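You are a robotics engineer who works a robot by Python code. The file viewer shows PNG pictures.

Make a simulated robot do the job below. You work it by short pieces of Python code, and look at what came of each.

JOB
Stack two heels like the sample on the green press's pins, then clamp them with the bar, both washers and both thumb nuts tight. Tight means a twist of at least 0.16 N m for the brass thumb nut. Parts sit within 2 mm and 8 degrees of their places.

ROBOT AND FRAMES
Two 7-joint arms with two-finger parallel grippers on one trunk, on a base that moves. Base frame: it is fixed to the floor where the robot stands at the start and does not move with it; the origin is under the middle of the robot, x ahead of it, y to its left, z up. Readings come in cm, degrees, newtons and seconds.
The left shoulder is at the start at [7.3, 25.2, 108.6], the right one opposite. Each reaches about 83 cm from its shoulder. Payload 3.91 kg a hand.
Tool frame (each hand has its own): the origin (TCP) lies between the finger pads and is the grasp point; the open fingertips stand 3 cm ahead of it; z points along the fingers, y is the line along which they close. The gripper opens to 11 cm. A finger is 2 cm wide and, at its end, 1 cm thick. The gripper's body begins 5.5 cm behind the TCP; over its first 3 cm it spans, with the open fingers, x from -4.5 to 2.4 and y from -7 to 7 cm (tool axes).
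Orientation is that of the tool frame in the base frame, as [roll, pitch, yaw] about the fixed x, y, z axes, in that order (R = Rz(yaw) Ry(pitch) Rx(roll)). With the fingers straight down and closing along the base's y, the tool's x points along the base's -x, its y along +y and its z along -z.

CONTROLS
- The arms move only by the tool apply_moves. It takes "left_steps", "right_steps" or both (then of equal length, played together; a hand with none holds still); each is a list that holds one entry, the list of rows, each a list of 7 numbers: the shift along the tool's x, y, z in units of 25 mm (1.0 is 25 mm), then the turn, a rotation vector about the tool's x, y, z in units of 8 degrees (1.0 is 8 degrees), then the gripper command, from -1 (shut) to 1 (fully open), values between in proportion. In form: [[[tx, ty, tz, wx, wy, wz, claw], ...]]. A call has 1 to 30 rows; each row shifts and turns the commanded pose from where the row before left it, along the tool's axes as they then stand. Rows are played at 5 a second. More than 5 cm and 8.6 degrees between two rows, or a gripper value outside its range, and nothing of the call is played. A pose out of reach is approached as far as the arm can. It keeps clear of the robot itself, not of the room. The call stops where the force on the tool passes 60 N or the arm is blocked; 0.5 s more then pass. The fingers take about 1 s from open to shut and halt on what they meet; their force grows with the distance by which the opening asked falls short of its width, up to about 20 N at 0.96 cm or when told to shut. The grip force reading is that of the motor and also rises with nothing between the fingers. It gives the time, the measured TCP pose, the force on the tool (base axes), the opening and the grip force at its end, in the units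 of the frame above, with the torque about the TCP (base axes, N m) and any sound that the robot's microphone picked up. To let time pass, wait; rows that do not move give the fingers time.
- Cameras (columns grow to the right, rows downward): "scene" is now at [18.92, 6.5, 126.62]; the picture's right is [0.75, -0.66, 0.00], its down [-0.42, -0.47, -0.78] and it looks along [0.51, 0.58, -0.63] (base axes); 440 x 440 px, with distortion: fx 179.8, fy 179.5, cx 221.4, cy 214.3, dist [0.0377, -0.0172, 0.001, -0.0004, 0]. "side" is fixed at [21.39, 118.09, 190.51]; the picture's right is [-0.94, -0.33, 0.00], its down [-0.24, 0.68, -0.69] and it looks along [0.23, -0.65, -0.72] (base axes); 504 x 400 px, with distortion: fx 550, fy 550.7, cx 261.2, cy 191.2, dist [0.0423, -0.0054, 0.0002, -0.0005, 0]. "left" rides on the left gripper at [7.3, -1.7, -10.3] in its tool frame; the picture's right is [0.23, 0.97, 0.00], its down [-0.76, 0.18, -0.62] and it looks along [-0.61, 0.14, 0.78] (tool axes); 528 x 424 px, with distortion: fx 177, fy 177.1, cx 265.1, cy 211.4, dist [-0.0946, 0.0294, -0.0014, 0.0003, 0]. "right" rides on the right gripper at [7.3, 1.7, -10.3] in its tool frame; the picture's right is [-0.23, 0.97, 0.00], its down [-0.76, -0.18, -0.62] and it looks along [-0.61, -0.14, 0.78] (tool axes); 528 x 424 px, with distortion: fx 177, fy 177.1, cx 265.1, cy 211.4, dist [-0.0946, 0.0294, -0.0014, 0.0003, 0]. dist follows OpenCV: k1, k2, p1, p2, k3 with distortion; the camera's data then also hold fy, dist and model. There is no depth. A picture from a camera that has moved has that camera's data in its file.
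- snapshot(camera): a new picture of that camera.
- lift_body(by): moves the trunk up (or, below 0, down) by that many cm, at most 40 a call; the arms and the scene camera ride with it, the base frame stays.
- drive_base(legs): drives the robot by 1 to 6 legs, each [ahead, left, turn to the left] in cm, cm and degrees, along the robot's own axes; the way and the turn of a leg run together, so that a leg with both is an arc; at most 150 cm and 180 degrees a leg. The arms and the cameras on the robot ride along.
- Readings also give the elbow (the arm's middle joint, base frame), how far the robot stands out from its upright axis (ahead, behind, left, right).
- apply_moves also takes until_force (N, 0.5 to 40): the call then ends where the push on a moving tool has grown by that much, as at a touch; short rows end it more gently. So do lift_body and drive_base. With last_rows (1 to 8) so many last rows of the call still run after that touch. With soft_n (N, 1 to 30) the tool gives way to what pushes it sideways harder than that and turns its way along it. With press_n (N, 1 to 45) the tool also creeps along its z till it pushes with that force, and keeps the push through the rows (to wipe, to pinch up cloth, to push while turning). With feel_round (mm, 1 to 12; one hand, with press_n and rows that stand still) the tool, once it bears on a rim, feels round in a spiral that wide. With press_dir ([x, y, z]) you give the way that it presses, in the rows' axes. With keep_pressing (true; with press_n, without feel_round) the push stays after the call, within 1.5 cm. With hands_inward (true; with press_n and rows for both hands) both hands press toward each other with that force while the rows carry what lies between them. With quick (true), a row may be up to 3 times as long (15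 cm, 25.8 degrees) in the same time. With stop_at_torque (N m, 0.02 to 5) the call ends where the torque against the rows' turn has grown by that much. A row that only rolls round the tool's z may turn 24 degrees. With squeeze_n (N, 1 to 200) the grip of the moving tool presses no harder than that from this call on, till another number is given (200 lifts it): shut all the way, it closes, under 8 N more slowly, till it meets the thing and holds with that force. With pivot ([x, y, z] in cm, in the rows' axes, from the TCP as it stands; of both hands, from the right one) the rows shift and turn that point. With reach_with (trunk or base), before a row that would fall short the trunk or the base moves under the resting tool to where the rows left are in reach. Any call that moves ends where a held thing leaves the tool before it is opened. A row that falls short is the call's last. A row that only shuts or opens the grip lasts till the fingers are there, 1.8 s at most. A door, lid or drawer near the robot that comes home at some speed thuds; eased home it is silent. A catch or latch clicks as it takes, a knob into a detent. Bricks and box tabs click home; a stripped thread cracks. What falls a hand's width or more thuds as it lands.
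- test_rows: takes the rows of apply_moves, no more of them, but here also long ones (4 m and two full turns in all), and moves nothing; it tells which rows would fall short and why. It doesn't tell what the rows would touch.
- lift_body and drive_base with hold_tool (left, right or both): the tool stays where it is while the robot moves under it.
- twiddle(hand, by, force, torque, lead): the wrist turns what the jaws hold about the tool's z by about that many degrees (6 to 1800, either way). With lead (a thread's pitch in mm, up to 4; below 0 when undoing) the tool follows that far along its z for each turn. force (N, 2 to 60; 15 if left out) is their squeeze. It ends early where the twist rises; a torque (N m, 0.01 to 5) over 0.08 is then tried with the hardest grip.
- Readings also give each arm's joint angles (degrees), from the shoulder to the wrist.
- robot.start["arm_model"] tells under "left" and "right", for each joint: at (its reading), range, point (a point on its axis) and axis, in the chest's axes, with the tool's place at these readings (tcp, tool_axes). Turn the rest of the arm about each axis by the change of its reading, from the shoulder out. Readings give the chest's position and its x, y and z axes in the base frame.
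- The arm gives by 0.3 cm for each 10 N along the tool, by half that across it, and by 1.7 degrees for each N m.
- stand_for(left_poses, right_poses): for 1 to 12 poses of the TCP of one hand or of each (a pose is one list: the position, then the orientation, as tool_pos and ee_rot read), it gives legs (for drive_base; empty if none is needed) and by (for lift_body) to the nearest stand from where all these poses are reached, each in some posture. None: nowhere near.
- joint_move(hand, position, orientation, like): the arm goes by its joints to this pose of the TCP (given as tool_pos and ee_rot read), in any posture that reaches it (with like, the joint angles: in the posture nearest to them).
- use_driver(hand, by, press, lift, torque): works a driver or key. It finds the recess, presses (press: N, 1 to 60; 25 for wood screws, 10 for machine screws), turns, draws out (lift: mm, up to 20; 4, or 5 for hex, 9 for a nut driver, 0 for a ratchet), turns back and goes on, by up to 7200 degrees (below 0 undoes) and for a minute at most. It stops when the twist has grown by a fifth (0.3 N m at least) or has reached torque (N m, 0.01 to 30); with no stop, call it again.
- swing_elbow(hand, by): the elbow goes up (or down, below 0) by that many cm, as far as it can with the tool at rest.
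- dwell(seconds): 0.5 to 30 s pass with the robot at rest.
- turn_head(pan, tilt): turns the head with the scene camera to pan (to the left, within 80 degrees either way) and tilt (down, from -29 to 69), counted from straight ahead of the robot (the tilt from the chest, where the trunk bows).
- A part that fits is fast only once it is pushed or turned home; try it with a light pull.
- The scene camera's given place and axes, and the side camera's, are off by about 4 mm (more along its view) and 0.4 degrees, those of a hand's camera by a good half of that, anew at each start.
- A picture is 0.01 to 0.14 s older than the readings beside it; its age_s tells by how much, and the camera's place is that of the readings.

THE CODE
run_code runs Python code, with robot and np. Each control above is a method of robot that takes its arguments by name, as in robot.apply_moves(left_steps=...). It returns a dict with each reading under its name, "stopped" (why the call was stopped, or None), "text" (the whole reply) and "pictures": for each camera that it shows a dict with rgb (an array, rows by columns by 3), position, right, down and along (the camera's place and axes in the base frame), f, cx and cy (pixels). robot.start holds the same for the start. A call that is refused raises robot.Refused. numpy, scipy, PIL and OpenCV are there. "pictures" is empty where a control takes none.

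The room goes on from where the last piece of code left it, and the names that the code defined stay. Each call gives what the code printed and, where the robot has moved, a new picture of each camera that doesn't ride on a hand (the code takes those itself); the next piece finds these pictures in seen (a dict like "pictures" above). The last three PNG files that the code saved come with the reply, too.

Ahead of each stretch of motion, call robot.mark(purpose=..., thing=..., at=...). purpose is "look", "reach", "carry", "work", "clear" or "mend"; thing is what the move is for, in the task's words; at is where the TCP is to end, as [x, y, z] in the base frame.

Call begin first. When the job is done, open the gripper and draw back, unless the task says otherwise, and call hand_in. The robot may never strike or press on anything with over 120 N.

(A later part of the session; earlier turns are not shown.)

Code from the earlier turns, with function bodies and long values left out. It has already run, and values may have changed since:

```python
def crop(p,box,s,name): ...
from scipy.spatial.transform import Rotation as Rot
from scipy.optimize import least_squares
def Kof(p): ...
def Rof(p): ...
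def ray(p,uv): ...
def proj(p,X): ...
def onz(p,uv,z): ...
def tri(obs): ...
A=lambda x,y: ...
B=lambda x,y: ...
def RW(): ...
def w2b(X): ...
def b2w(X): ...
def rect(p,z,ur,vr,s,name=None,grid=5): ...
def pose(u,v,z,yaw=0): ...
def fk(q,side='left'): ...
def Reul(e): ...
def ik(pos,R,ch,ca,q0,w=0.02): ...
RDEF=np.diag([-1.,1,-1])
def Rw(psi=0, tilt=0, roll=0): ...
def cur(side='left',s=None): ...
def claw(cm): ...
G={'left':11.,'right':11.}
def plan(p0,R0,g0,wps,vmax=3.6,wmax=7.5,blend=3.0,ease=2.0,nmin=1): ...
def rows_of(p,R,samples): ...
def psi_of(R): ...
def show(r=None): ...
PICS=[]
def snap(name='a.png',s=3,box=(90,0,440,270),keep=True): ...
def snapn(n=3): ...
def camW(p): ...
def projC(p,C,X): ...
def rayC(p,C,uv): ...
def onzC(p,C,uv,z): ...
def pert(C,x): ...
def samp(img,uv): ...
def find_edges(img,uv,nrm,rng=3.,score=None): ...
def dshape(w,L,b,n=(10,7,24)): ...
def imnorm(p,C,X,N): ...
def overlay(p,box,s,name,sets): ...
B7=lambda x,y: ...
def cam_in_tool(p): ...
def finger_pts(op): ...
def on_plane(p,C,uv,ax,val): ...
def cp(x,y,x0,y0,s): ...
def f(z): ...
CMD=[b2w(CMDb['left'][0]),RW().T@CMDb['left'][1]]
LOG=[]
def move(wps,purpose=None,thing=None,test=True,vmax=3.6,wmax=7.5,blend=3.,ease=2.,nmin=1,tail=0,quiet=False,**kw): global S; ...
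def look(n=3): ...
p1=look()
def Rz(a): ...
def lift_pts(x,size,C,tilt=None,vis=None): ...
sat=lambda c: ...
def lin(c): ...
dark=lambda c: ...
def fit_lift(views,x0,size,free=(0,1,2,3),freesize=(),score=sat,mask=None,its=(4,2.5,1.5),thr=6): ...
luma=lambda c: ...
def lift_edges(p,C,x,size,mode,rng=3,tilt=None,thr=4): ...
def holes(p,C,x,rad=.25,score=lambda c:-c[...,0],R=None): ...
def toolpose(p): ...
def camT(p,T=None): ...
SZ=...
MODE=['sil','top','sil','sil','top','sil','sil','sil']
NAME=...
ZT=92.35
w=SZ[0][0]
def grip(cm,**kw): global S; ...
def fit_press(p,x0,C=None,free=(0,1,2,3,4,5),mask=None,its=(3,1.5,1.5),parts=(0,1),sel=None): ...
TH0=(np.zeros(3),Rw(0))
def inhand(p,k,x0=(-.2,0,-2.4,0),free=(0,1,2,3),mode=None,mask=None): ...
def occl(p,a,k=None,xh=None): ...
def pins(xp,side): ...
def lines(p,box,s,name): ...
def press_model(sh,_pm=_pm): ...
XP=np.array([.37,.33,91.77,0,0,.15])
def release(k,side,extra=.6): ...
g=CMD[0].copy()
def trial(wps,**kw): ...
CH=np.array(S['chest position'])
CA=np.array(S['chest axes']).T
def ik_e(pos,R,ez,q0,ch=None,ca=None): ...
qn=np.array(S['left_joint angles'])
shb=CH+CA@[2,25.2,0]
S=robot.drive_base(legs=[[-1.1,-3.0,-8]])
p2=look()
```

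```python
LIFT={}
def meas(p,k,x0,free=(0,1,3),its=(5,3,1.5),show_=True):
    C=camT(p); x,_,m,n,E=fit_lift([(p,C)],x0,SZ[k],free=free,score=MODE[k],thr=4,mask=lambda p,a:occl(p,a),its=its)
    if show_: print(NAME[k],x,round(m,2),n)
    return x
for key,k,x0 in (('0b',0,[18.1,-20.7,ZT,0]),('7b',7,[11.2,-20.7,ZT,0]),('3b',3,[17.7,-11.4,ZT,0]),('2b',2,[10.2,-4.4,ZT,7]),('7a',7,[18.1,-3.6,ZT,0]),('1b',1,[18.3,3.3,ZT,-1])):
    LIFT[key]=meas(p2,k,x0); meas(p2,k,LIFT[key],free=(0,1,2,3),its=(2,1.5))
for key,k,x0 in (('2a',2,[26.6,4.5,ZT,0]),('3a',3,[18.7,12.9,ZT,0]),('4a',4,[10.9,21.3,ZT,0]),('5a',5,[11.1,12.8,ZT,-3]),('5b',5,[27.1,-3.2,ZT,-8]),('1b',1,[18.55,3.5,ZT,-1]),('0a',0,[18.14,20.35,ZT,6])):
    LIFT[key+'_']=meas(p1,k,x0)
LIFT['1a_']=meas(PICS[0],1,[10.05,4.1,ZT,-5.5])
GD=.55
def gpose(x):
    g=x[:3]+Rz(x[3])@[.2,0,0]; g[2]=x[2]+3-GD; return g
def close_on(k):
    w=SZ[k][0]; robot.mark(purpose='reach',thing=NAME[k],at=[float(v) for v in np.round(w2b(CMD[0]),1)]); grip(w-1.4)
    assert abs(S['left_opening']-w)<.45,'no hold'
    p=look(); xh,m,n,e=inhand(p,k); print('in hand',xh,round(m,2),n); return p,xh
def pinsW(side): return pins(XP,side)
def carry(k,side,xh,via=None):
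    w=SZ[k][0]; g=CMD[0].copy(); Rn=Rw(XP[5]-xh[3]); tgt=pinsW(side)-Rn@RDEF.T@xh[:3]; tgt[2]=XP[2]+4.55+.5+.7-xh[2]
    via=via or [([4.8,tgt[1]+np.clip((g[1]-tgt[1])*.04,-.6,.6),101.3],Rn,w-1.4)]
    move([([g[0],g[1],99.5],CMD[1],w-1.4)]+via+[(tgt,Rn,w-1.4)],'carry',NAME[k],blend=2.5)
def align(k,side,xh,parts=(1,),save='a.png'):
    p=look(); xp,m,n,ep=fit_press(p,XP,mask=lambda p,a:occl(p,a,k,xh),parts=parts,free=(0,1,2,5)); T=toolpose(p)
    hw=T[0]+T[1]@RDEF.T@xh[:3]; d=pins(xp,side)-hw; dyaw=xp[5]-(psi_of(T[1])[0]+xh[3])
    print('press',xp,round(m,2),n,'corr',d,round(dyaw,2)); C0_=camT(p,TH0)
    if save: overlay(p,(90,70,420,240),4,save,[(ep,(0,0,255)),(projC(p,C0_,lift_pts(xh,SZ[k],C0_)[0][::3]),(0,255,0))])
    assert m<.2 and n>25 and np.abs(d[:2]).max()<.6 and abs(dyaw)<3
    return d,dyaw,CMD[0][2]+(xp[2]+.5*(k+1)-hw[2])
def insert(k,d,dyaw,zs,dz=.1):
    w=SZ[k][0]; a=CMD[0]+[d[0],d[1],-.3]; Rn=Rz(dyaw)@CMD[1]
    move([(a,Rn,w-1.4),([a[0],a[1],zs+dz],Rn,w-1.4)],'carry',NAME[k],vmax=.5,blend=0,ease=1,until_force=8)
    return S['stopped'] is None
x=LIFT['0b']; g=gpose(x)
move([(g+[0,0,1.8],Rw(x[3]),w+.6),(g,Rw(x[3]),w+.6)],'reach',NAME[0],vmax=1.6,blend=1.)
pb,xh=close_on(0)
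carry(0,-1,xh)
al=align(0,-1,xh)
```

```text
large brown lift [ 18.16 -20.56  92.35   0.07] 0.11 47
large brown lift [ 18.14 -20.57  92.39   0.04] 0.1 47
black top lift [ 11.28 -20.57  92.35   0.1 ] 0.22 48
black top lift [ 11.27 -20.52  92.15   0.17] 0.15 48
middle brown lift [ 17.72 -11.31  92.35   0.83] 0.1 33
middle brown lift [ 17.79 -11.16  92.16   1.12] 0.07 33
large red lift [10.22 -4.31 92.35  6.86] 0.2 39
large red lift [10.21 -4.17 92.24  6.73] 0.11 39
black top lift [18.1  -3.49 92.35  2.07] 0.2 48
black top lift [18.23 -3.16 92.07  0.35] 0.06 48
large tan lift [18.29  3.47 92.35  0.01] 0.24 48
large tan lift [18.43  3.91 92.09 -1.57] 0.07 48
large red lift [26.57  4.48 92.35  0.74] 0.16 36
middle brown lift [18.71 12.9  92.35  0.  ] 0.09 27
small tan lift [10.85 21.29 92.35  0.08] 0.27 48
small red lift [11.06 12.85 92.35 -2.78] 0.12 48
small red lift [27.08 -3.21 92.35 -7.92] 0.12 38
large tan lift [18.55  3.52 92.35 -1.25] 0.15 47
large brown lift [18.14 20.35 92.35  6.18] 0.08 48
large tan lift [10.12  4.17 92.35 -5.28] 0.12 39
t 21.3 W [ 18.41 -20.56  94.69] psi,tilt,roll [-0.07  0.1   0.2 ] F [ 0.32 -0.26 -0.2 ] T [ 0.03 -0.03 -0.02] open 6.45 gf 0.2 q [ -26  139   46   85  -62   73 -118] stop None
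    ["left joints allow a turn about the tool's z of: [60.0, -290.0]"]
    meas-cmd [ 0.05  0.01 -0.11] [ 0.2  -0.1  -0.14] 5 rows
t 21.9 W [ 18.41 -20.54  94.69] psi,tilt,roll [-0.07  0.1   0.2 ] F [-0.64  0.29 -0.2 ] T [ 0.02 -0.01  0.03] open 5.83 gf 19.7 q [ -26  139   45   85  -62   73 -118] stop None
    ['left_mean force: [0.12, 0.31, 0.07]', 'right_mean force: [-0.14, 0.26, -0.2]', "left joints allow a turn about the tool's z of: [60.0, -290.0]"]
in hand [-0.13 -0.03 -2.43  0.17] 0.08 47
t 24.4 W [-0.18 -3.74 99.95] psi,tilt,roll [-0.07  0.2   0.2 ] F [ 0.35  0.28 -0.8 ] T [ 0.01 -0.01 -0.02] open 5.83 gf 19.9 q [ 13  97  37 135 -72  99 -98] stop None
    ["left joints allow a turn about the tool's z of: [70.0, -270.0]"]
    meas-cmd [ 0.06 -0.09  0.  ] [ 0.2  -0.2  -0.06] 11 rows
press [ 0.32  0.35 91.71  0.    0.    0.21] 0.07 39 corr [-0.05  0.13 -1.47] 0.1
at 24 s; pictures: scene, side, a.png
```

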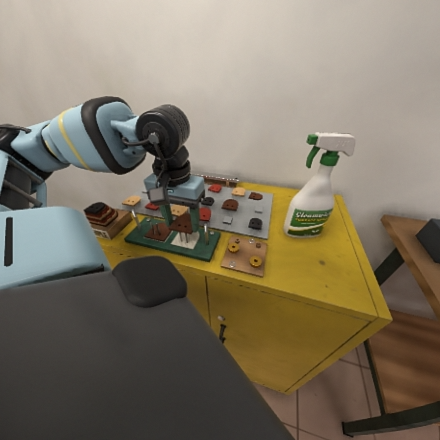

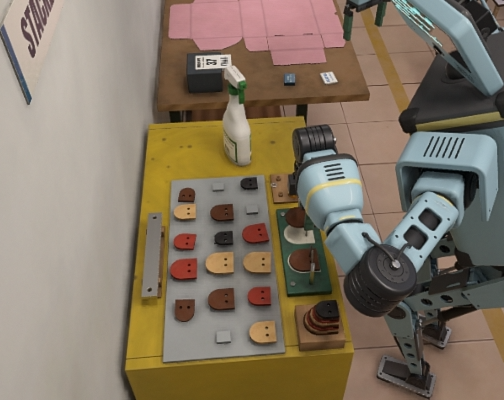

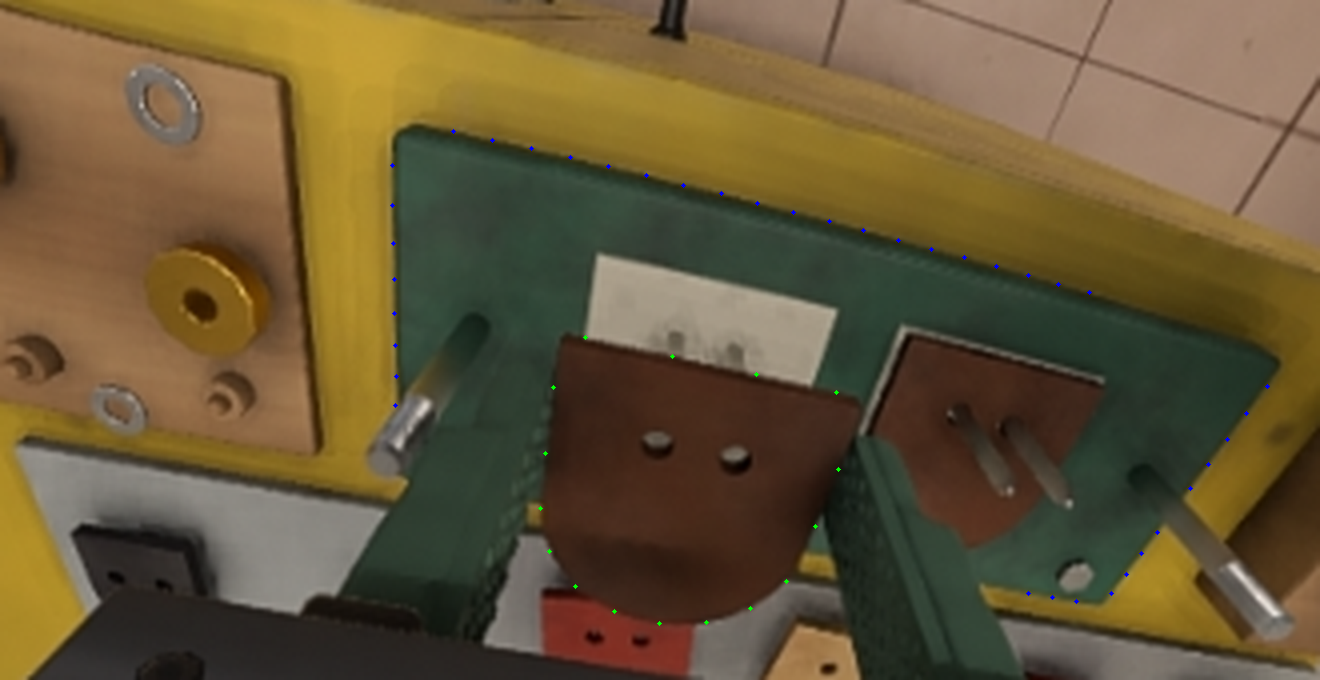

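```python
def resync(n=4):
    dp=np.mean([l[2]-l[0] for l in LOG[-n:]],axis=0); dr=np.mean([Rot.from_matrix(l[3]@l[1].T).as_rotvec() for l in LOG[-n:]],axis=0)
    CMD[0]=CMD[0]+dp; CMD[1]=Rot.from_rotvec(dr).as_matrix()@CMD[1]; print('resync',dp,np.degrees(dr))
def seat_check(k,side,xh,save='b.png'):
    p=look(); xp,m,n,ep=fit_press(p,XP,mask=lambda p,a:occl(p,a,k,xh),parts=(1,),free=(0,1,2,5)); T=toolpose(p)
    hw=T[0]+T[1]@RDEF.T@xh[:3]; e=hw-pins(xp,side); print('  seated: off %.2f %.2f, top over plate %.2f (due %.2f)'%(e[0],e[1],hw[2]-xp[2],.5*(k+1)))
    if save: crop(p,(110,60,410,250),4,save)
def reach(k,x,hover=False,open_=None):
    w=SZ[k][0]; g0=CMD[0].copy(); g=gpose(x); o=open_ or w+.8; R=Rw(x[3])
    wps=[([g0[0],g0[1],100.6],CMD[1],G['left']),([5,g0[1]+np.clip((g[1]-g0[1])*.05,-.8,.8),101.2],Rw(0),o),(np.r_[g[:2],99.3],R,o)]
    move(wps+[(np.r_[g[:2],97.5] if hover else g,R,o)],'reach',NAME[k],blend=2.2,vmax=3.2,ease=2.5)
ok=insert(0,*al); seat_check(0,-1,xh)
assert ok
resync()
release(0,-1)
reach(1,LIFT['1a_'])
pb,xh=close_on(1); crop(pb,(110,60,410,250),4,'a.png')
```

```text
t 27.2 W [-0.35 -3.59 94.92] psi,tilt,roll [-0.07  0.1   0.2 ] F [-0.47  0.65  0.1 ] T [0.   0.01 0.  ] open 5.83 gf 20.1 q [  9  93  32 138 -81  95 -98] stop None
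    ["left joints allow a turn about the tool's z of: [70.0, -270.0]"]
    meas-cmd [-0.06 -0.08  0.14] [ 0.2  -0.1  -0.16] 12 rows
  seated: off -0.09 0.11, top over plate 0.74 (due 0.50)
resync [ 0.04 -0.04  0.  ] [ 0.2  -0.13 -0.11]
t 27.8 W [-0.35 -3.59 94.92] psi,tilt,roll [-0.07  0.1   0.2 ] F [-1.08  0.05  0.3 ] T [ 0.03  0.03 -0.02] open 6.46 gf 0.1 q [  9  93  32 138 -81  95 -98] stop None
    ['left_mean force: [0.23, 0.06, 0.01]', 'right_mean force: [0.09, 0.15, 0.06]', "left joints allow a turn about the tool's z of: [70.0, -270.0]"]
t 30.3 W [10.2   4.23 94.98] psi,tilt,roll [-4.97  0.01  0.1 ] F [-1.27  0.35  1.  ] T [-0.01  0.   -0.01] open 6.46 gf 0.0 q [  10   86   34  116  -88  104 -129] stop None
    ["left joints allow a turn about the tool's z of: [40.0, -300.0]"]
    meas-cmd [-0.12  0.08  0.18] [ 0.1  -0.01  0.3 ] 10 rows
t 30.8 W [10.19  4.25 94.96] psi,tilt,roll [-4.97  0.01  0.1 ] F [-0.26 -0.1  -0.1 ] T [-0.    0.02  0.02] open 5.52 gf 20.2 q [  10   85   34  116  -88  104 -129] stop None
    ['left_mean force: [0.16, 0.01, 0.5]', 'right_mean force: [0.04, -0.09, 0.34]', "left joints allow a turn about the tool's z of: [40.0, -300.0]"]
in hand [ 0.03  0.02 -2.61  0.41] 0.1 36
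at 31 s; pictures: scene, side, b.png, a.png
```

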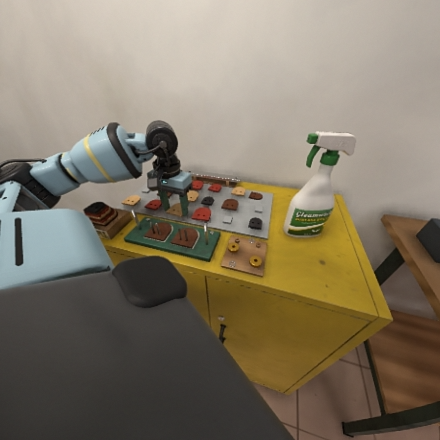

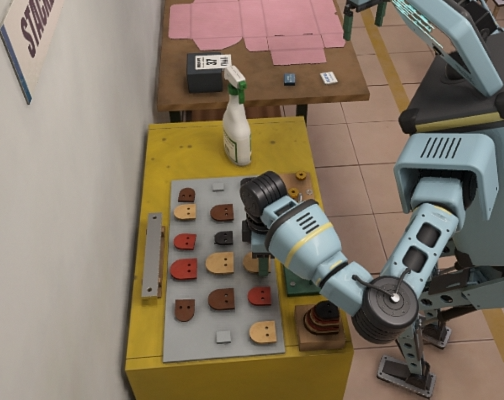

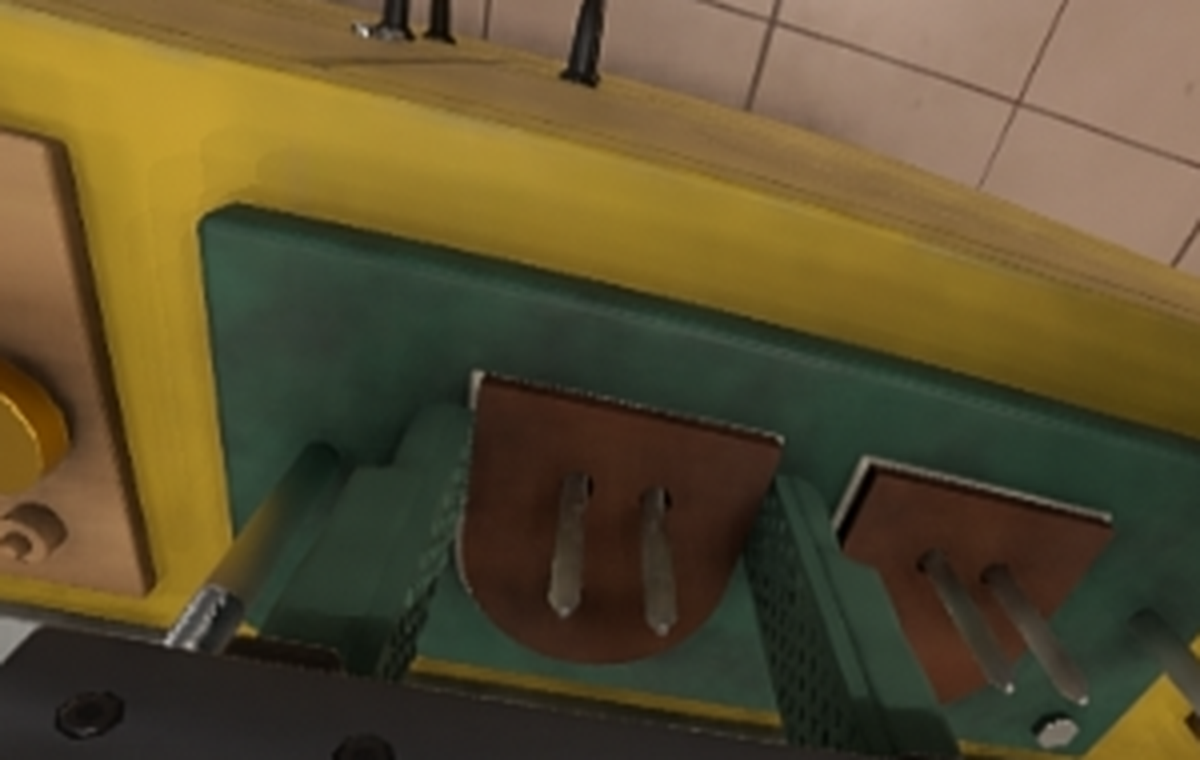

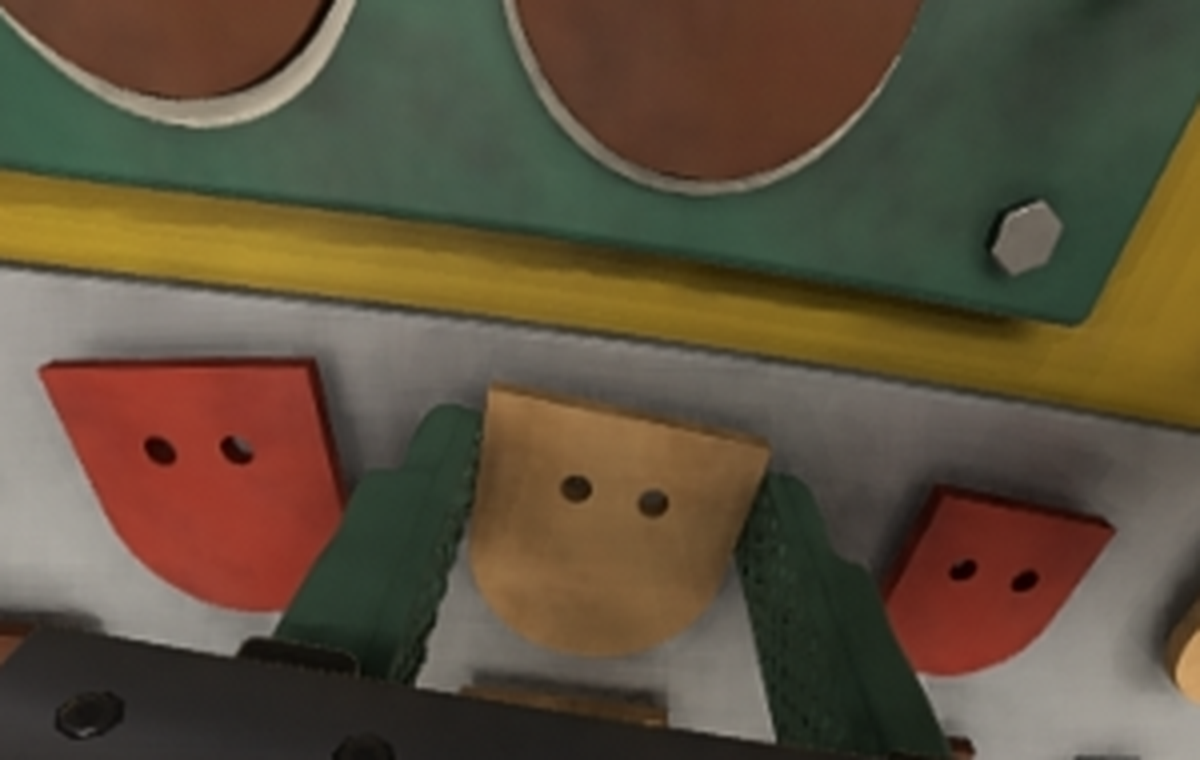

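```python
def tan_fix(p,k,xh):
    h=holes(p,camT(p,TH0),xh,rad=.3); sp=np.linalg.norm(h[0,:2]-h[1,:2]); print('  holes',h.mean(0),round(sp,3)); 
    x=xh.copy(); x[:2]=h.mean(0)[:2]; return x
xh=tan_fix(pb,1,xh)
carry(1,1,xh); al=align(1,1,xh)
ok=insert(1,*al,dz=.05); seat_check(1,1,xh); assert ok
release(1,1)
x=meas(pb,1,LIFT['1b_']) if False else LIFT['1b_'].copy(); x[2]=92.3
reach(1,x)
pb,xh=close_on(1); xh=tan_fix(pb,1,xh); crop(pb,(110,60,410,250),4,'c.png')
```

```text
holes [ 0.04  0.02 -2.61  0.31] 1.609
t 32.8 W [ -0.7    4.49 100.09] psi,tilt,roll [ 0.13  0.2  -0.1 ] F [0.98 0.22 0.5 ] T [ 0.02 -0.04 -0.02] open 5.53 gf 20.4 q [ -15   78   74  135  -75  115 -110] stop None
    ["left joints allow a turn about the tool's z of: [60.0, -280.0]"]
    meas-cmd [-0.27  0.18 -0.04] [-0.1  -0.2   0.39] 7 rows
press [ 0.33  0.37 91.74  0.    0.   -0.  ] 0.07 45 corr [ 0.14  0.02 -1.44] -0.36
t 35.3 W [-0.34  4.38 95.45] psi,tilt,roll [-0.47  0.3  -0.3 ] F [-0.01  0.22  0.4 ] T [0.06 0.01 0.  ] open 5.53 gf 19.9 q [ -18   74   68  138  -83  110 -113] stop None
    ["left joints allow a turn about the tool's z of: [60.0, -280.0]"]
    meas-cmd [-0.04  0.04  0.01] [-0.3  -0.3   0.14] 11 rows
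  seated: off 0.00 -0.01, top over plate 1.15 (due 1.00)
t 35.9 W [-0.47  4.46 95.3 ] psi,tilt,roll [-0.47  0.2  -0.2 ] F [ 0.26  0.1  -0.4 ] T [0.   0.   0.01] open 6.14 gf 0.1 q [ -18   74   68  138  -83  110 -113] stop None
    ['left_mean force: [0.11, 0.39, 0.54]', 'right_mean force: [0.09, 0.19, -0.05]', "left joints allow a turn about the tool's z of: [60.0, -280.0]"]
t 38.6 W [18.7   3.58 94.79] psi,tilt,roll [-0.67 -0.   -0.1 ] F [-0.02  0.45  0.4 ] T [ 0.05 -0.01  0.02] open 6.33 gf 0.0 q [ -25   99   61   96  -84   94 -135] stop None
    ["left joints allow a turn about the tool's z of: [30.0, -300.0]"]
    meas-cmd [-0.05  0.06  0.04] [-0.1   0.    0.58] 12 rows
t 39.2 W [18.69  3.58 94.83] psi,tilt,roll [-0.67 -0.   -0.1 ] F [ 0.41 -0.3   0.3 ] T [-0.01  0.01  0.02] open 5.54 gf 19.6 q [ -25   99   61   96  -84   94 -135] stop None
    ['left_mean force: [-0.13, -0.18, 0.37]', 'right_mean force: [0.23, 0.09, 0.09]', "left joints allow a turn about the tool's z of: [30.0, -300.0]"]
in hand [-0.1   0.01 -2.6   0.55] 0.15 39
  holes [-0.08  0.01 -2.6   0.31] 1.612
at 39 s; pictures: scene, side, a.png, b.png, c.png
```

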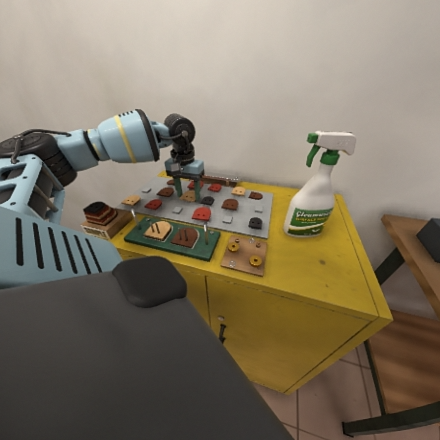

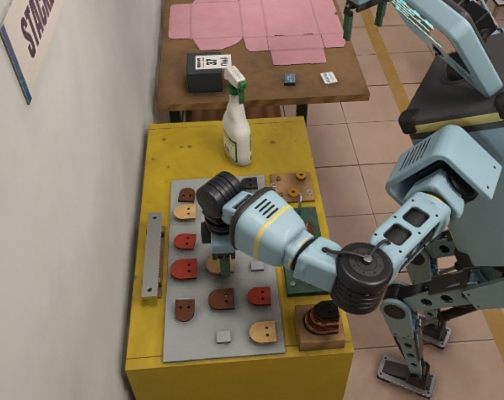

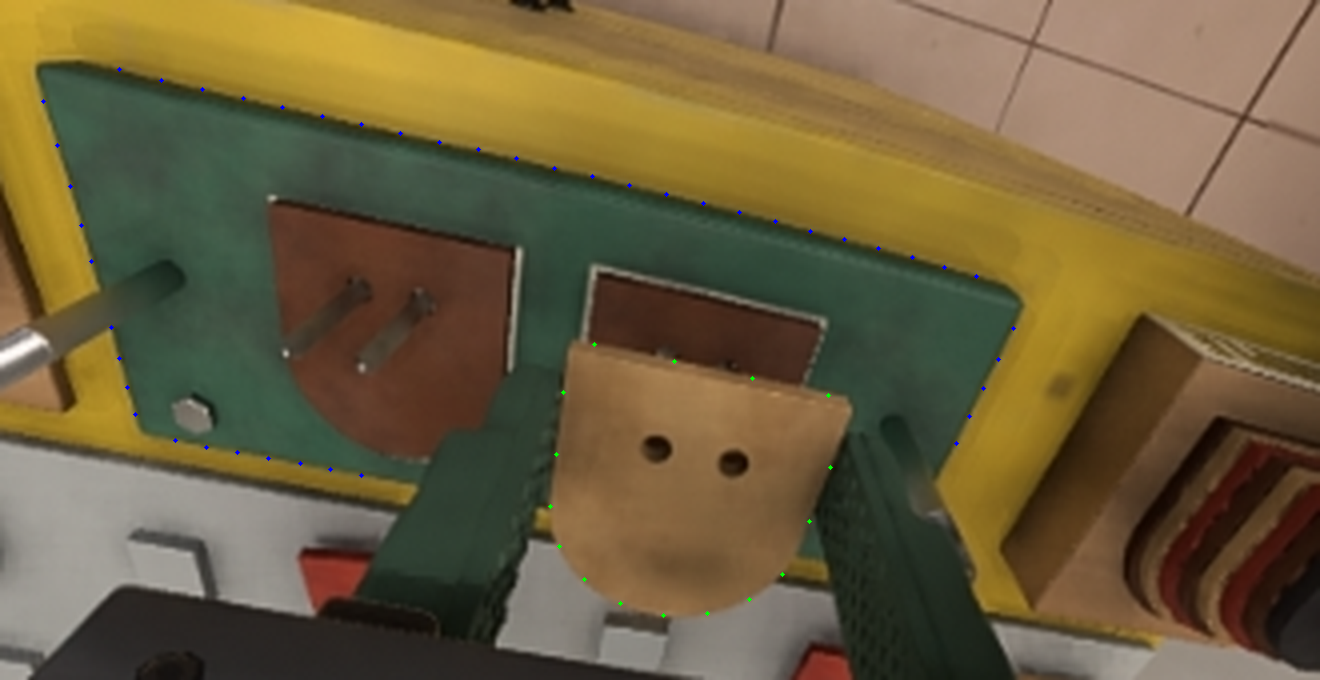

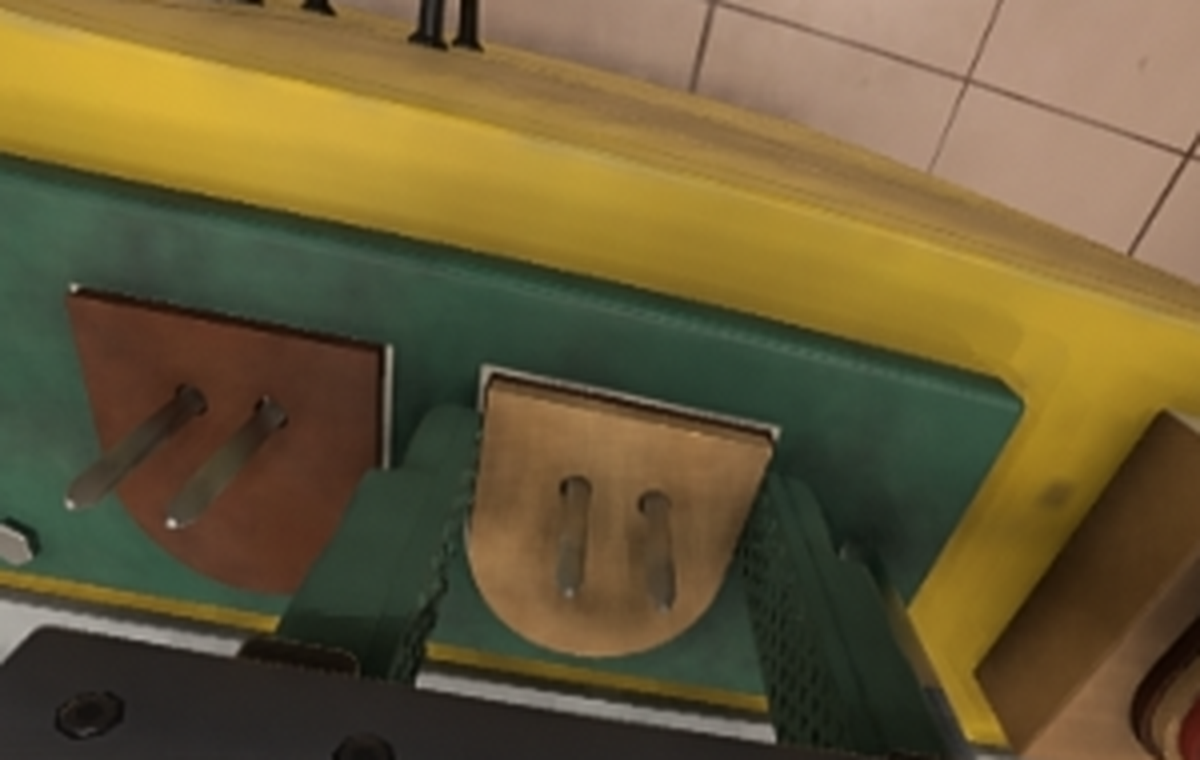

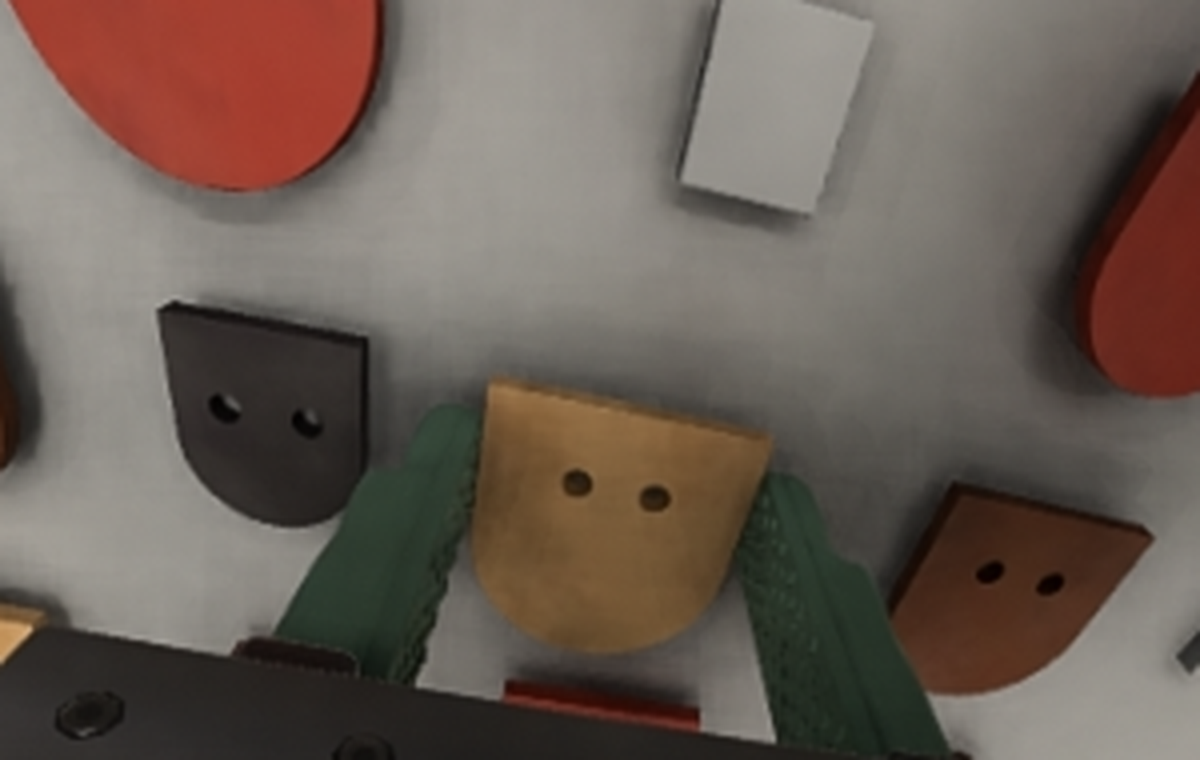

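```python
def show(r=None):
    r=r or S; p,R=cur('left',r)
    print('t',r['clock'],'W',p,np.round(psi_of(R),1),'F',(np.array(r['left_contact_force'])@RW()).round(1),'open',r['left_opening'],'gf',r['left_gripper_force'],'q',np.round(r['left_joint angles']).astype(int),'elb',b2w(r['left_elbow']).round(),'stop',r['stopped'])
    extra=[l for l in r['text'].split('\n') if l.split(':')[0] not in robot.start.keys() and 'joints allow' not in l and 'right_mean' not in l and 'left_mean' not in l]
    if extra: print('   ',extra)
show()
carry(1,-1,xh); al=align(1,-1,xh,save=None)
ok=insert(1,*al,dz=.02); seat_check(1,-1,xh,'a.png'); assert ok
release(1,-1)
x=meas(pb,2,LIFT['2b']) if False else np.array([10.21,-4.2,92.28,6.8])
reach(2,x)
pb,xh=close_on(2); crop(pb,(110,60,410,250),4,'c.png')
```

```text
t 39.2 W [18.69  3.58 94.83] [-0.7 -0.  -0.1] F [ 0.4 -0.3  0.3] open 5.54 gf 19.6 q [ -25   99   61   96  -84   94 -135] elb [ -4.  23. 112.] stop None
t 41.5 W [ -0.35  -3.44 100.05] [-0.3 -0.2 -0.2] F [ 0.2 -0.6  0.1] open 5.53 gf 20.0 q [-11  94  64 135 -72 103 -98] elb [ -7.  26. 111.] stop None
    meas-cmd [-0.07  0.25 -0.07] [-0.2   0.2   0.12] 9 rows
press [ 0.34  0.3  91.65  0.    0.    0.09] 0.05 41 corr [ 0.01 -0.13 -1.56] -0.1
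t 44.4 W [-0.36 -3.6  95.5 ] [-0.4 -0.1  0.1] F [-0.3  4.7  1.8] open 5.53 gf 20.2 q [-15  92  59 137 -79  98 -98] elb [ -7.  26. 110.] stop stopped in row 11 (left hand): the force on the tool changed by as much as was asked; the commanded pose now lies on the row's line, as far along as the tool got
    ["stopped in row 11 (left hand): the force on the tool changed by as much as was asked; the commanded pose now lies on the row's line, as far along as the tool got"]
    meas-cmd [0. 0. 0.] [0. 0. 0.] 11 rows
  seated: off -0.05 0.02, top over plate 1.22 (due 1.00)
Traceback (most recent call last):
  File "code31", line 9, in <module>
    ok=insert(1,*al,dz=.02); seat_check(1,-1,xh,'a.png'); assert ok
                                                                 ^^
AssertionError
at 44 s; pictures: scene, side, a.png
```

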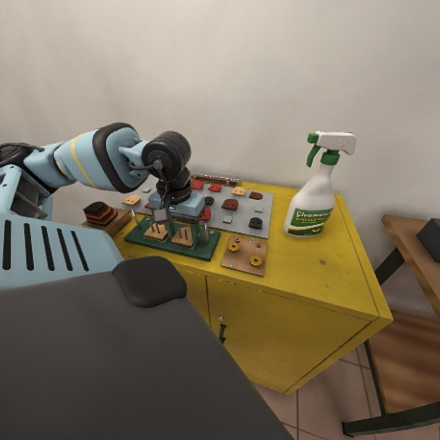

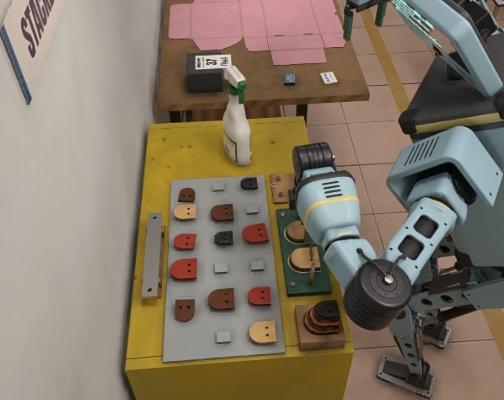

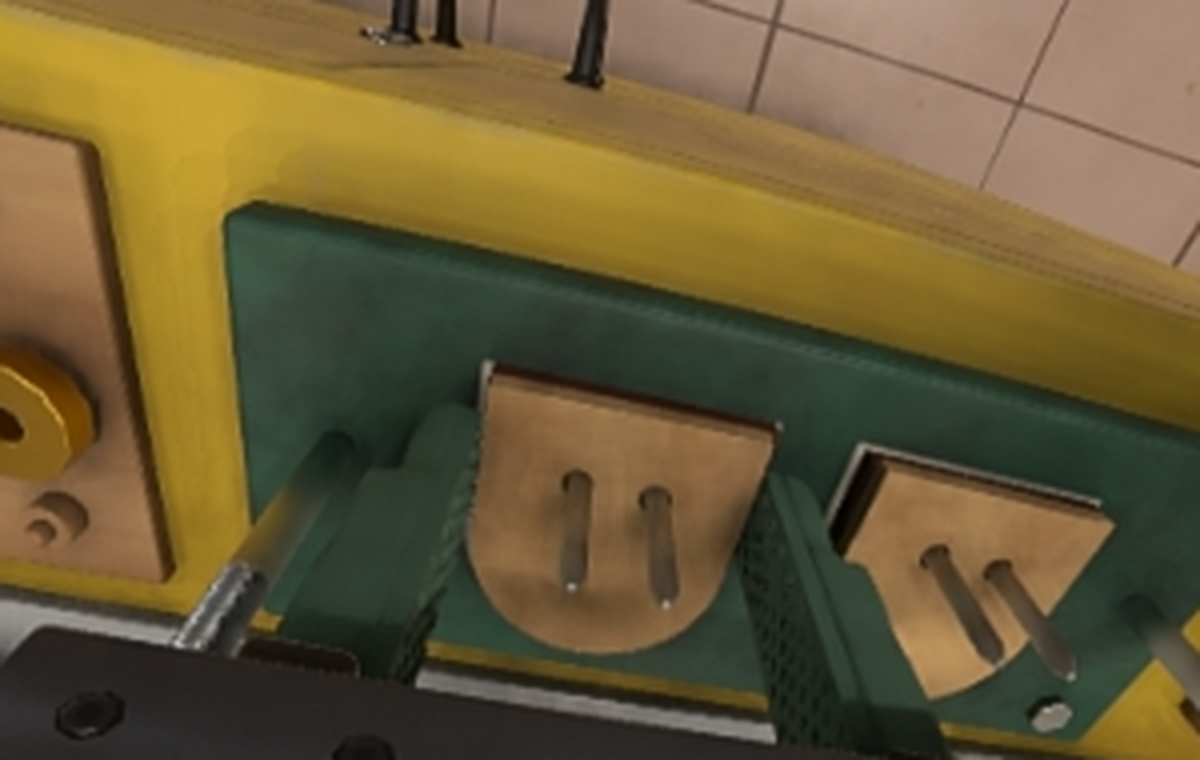

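```python
pv=LOG[-2]; CMD[0]=np.r_[pv[0][:2]+al[0][:2],cur()[0][2]]; CMD[1]=Rz(al[1])@pv[1]; print(CMD[0])
def move(wps,purpose=None,thing=None,test=True,vmax=3.6,wmax=7.5,blend=3.,ease=2.,nmin=1,tail=0,quiet=False,**kw):
    global S
    sm=plan(CMD[0],CMD[1],G['left'],wps,vmax,wmax,blend,ease,nmin); sm+= [sm[-1]]*tail
    rows=rows_of(CMD[0],CMD[1],sm); assert len(rows)<=30,len(rows)
    if test:
        t=robot.test_rows(left_steps=[rows])['text']
        if 'every row' not in t: raise Exception(t)
    if purpose: robot.mark(purpose=purpose,thing=thing,at=[float(x) for x in np.round(w2b(wps[-1][0]),1)])
    S=robot.apply_moves(left_steps=[rows],**kw); G['left']=wps[-1][2]; pm,Rm=cur()
    if S['stopped']:
        pts=[CMD[0]]+[s[0] for s in sm]; best=None
        for i in range(len(sm)):
            d=pts[i+1]-pts[i]; t=np.clip((pm-pts[i])@d/max(d@d,1e-9),0,1); q=pts[i]+t*d; e=np.linalg.norm(q-pm)
            if best is None or e<best[0]: best=(e,q,sm[i][1])
        CMD[:]=[best[1],best[2]] if "row's line" in S['stopped'] else [pm,Rm]
    else: CMD[:]=[np.array(wps[-1][0],float),wps[-1][1]]
    LOG.append((CMD[0].copy(),CMD[1].copy(),pm,Rm))
    if not quiet: show(); print('    meas-cmd',pm-CMD[0],np.degrees(Rot.from_matrix(Rm@CMD[1].T).as_rotvec()),len(rows),'rows')
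    return S
release(1,-1)
p=look(); crop(p,(110,60,410,250),4,'a.png')
xs,_,m,n,E=fit_lift([(p,camT(p))],np.r_[pinsW(-1)[:2],92.8,0],SZ[1],score='top',thr=4,its=(3,2,1.5)); xp,m_,n_,_=fit_press(p,XP,mask=lambda p,a:occl(p,a,1,xh),parts=(1,),free=(0,1,2,5)); print(xs,xs[:3]-pins(xp,-1)+[0,0,4.3],m,n)
x=np.array([10.21,-4.2,92.28,6.8])
reach(2,x)
pb,xh=close_on(2); crop(pb,(110,60,410,250),4,'c.png')
```

```text
[-0.28 -3.81 95.5 ]
t 45.3 W [-0.36 -3.81 95.43] [-0.4 -0.1  0. ] F [-0.3  0.3  0. ] open 6.14 gf 0.0 q [-15  92  59 137 -79  97 -98] elb [ -7.  26. 110.] stop None
[-0.55 -3.73 92.97  0.23] [-0.12 -0.01  1.29] 0.11081881391108071 48
t 47.6 W [10.27 -4.08 94.74] [6.8 0.2 0. ] F [-1.   0.5 -0.2] open 6.14 gf 0.0 q [ -18  102   53  116  -81   91 -106] elb [ -5.  23. 113.] stop None
    meas-cmd [-0.14  0.09  0.01] [ 0.02 -0.2   0.03] 9 rows
t 48.1 W [10.29 -4.08 94.74] [6.8 0.2 0. ] F [-0.1  0.   0.1] open 5.19 gf 20.1 q [ -18  102   53  116  -81   91 -106] elb [ -5.  23. 113.] stop None
in hand [ 0.08 -0.01 -2.54 -0.01] 0.09 45
at 48 s; pictures: scene, side, a.png, c.png
```

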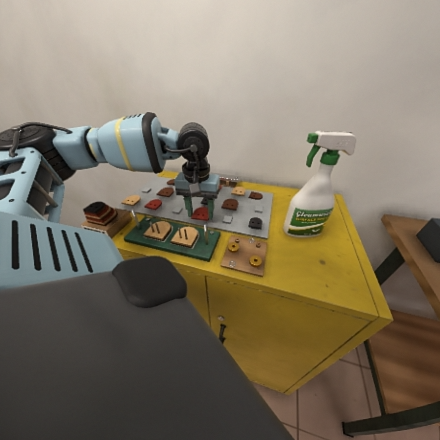

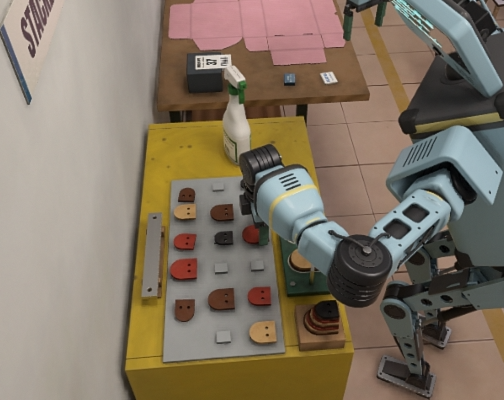

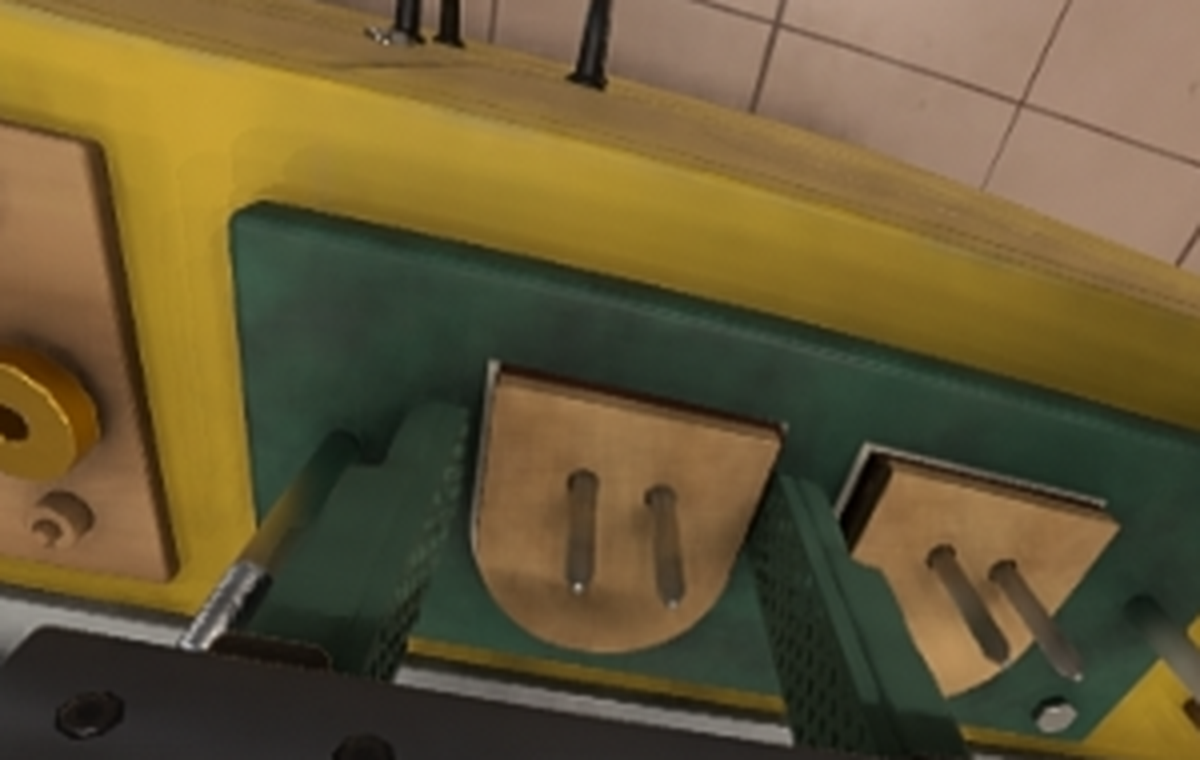

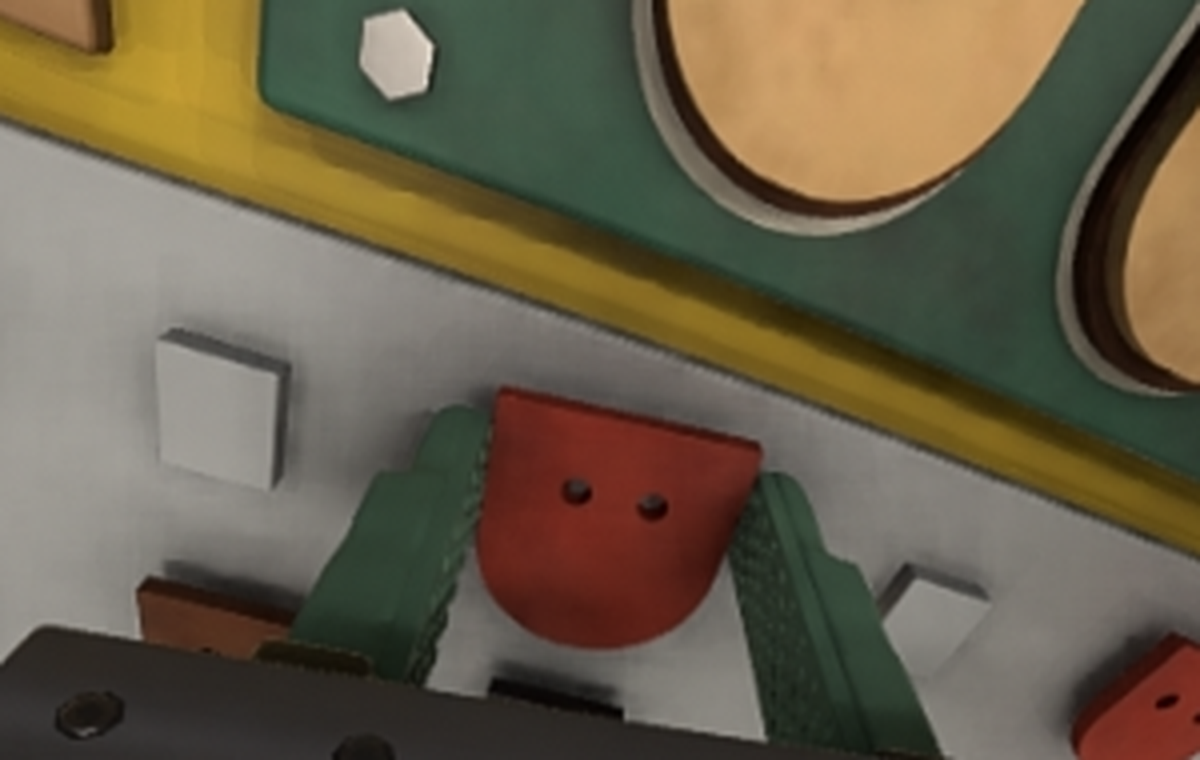

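```python
XP=np.array([.34,.33,91.72,0,0,.12]); TL=.6; BIAS=np.array([-.06,.0,0])
def align(k,side,xh,save='a.png',psi0=0):
    p=look(); xp,m,n,ep=fit_press(p,XP,mask=lambda p,a:occl(p,a,k,xh),parts=(1,),free=(0,1,2,5)); T=toolpose(p)
    hw=T[0]+T[1]@RDEF.T@xh[:3]; dv=pins(xp,side)-hw; dyaw=xp[5]-(psi_of(T[1])[0]+xh[3])
    dc=pinsW(side)-(CMD[0]+BIAS+CMD[1]@RDEF.T@xh[:3]); d=.35*dv+.65*dc
    print('  press',xp[[0,1,2,5]],round(m,2),n,'vis',dv,'cmd',dc,round(dyaw,2)); C0_=camT(p,TH0)
    if save: overlay(p,(90,70,420,240),4,save,[(ep,(0,0,255)),(projC(p,C0_,lift_pts(xh,SZ[k],C0_)[0][::3]),(0,255,0))])
    assert m<.2 and n>25 and np.abs(dv[:2]).max()<.5 and abs(dyaw)<3 and np.abs(xp[:3]-XP[:3]).max()<.25
    return d,dyaw*.5,XP[2]+TL*(k+1)-xh[2]
def seat_check(k,side,xh,save='b.png'):
    p=look(); xp,m,n,ep=fit_press(p,XP,mask=lambda p,a:occl(p,a,k,xh),parts=(1,),free=(0,1,2,5)); T=toolpose(p)
    hw=T[0]+T[1]@RDEF.T@xh[:3]; e=hw-pins(xp,side); h=hw[2]-xp[2]; print('  seated: off %.2f %.2f, top over plate %.2f (due %.2f)'%(e[0],e[1],h,TL*(k+1)))
    if save: crop(p,(110,60,410,250),4,save)
    return abs(h-TL*(k+1))<.3 and abs(e[:2]).max()<.25
carry(2,-1,xh); al=align(2,-1,xh,save=None)
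insert(2,*al,dz=.05); assert seat_check(2,-1,xh,'a.png')
release(2,-1)
x=LIFT['2a_'].copy(); x[2]=92.25
reach(2,x,hover=True)
p3=look(); crop(p3,(0,0,528,300),3,'b.png'); rect(p3,92.55,(18,42),(-22,22),32,'c.png')
```

```text
t 49.9 W [ -0.65  -3.44 100.17] [ 0.6  0.1 -0.1] F [ 0.3 -0.8 -0.4] open 5.19 gf 20.5 q [ -8  94  61 136 -72 103 -97] elb [ -7.  26. 111.] stop None
    meas-cmd [-0.17  0.22  0.16] [-0.1 -0.1  0.5] 7 rows
  press [ 0.37  0.29 91.74  0.06] 0.07 41 vis [ 0.14 -0.09 -1.54] cmd [ 0.06  0.   -1.45] -0.35
t 52.0 W [-0.43 -3.63 96.13] [ 0.1 -0.   0.1] F [0.8 3.4 0.7] open 5.19 gf 20.0 q [-11  92  56 137 -78  98 -98] elb [ -7.  26. 110.] stop None
    meas-cmd [-0.04  0.05  0.02] [0.1  0.   0.17] 9 rows
  seated: off 0.04 0.01, top over plate 1.92 (due 1.80)
t 52.6 W [-0.34 -3.7  96.05] [ 0.1 -0.   0.1] F [ 0.4  0.7 -0.5] open 5.91 gf 0.1 q [-11  93  56 137 -78  98 -98] elb [ -7.  26. 110.] stop None
t 55.9 W [26.68  4.82 97.5 ] [ 0.8  0.3 -0.1] F [-0.1  0.2  1. ] open 6.02 gf 0.1 q [ -26  112   56   70  -78   91 -148] elb [ -1.  18. 115.] stop None
    meas-cmd [-0.09  0.33  0.  ] [-0.1  -0.3   0.09] 14 rows
at 56 s; pictures: scene, side, a.png, b.png, c.png
```

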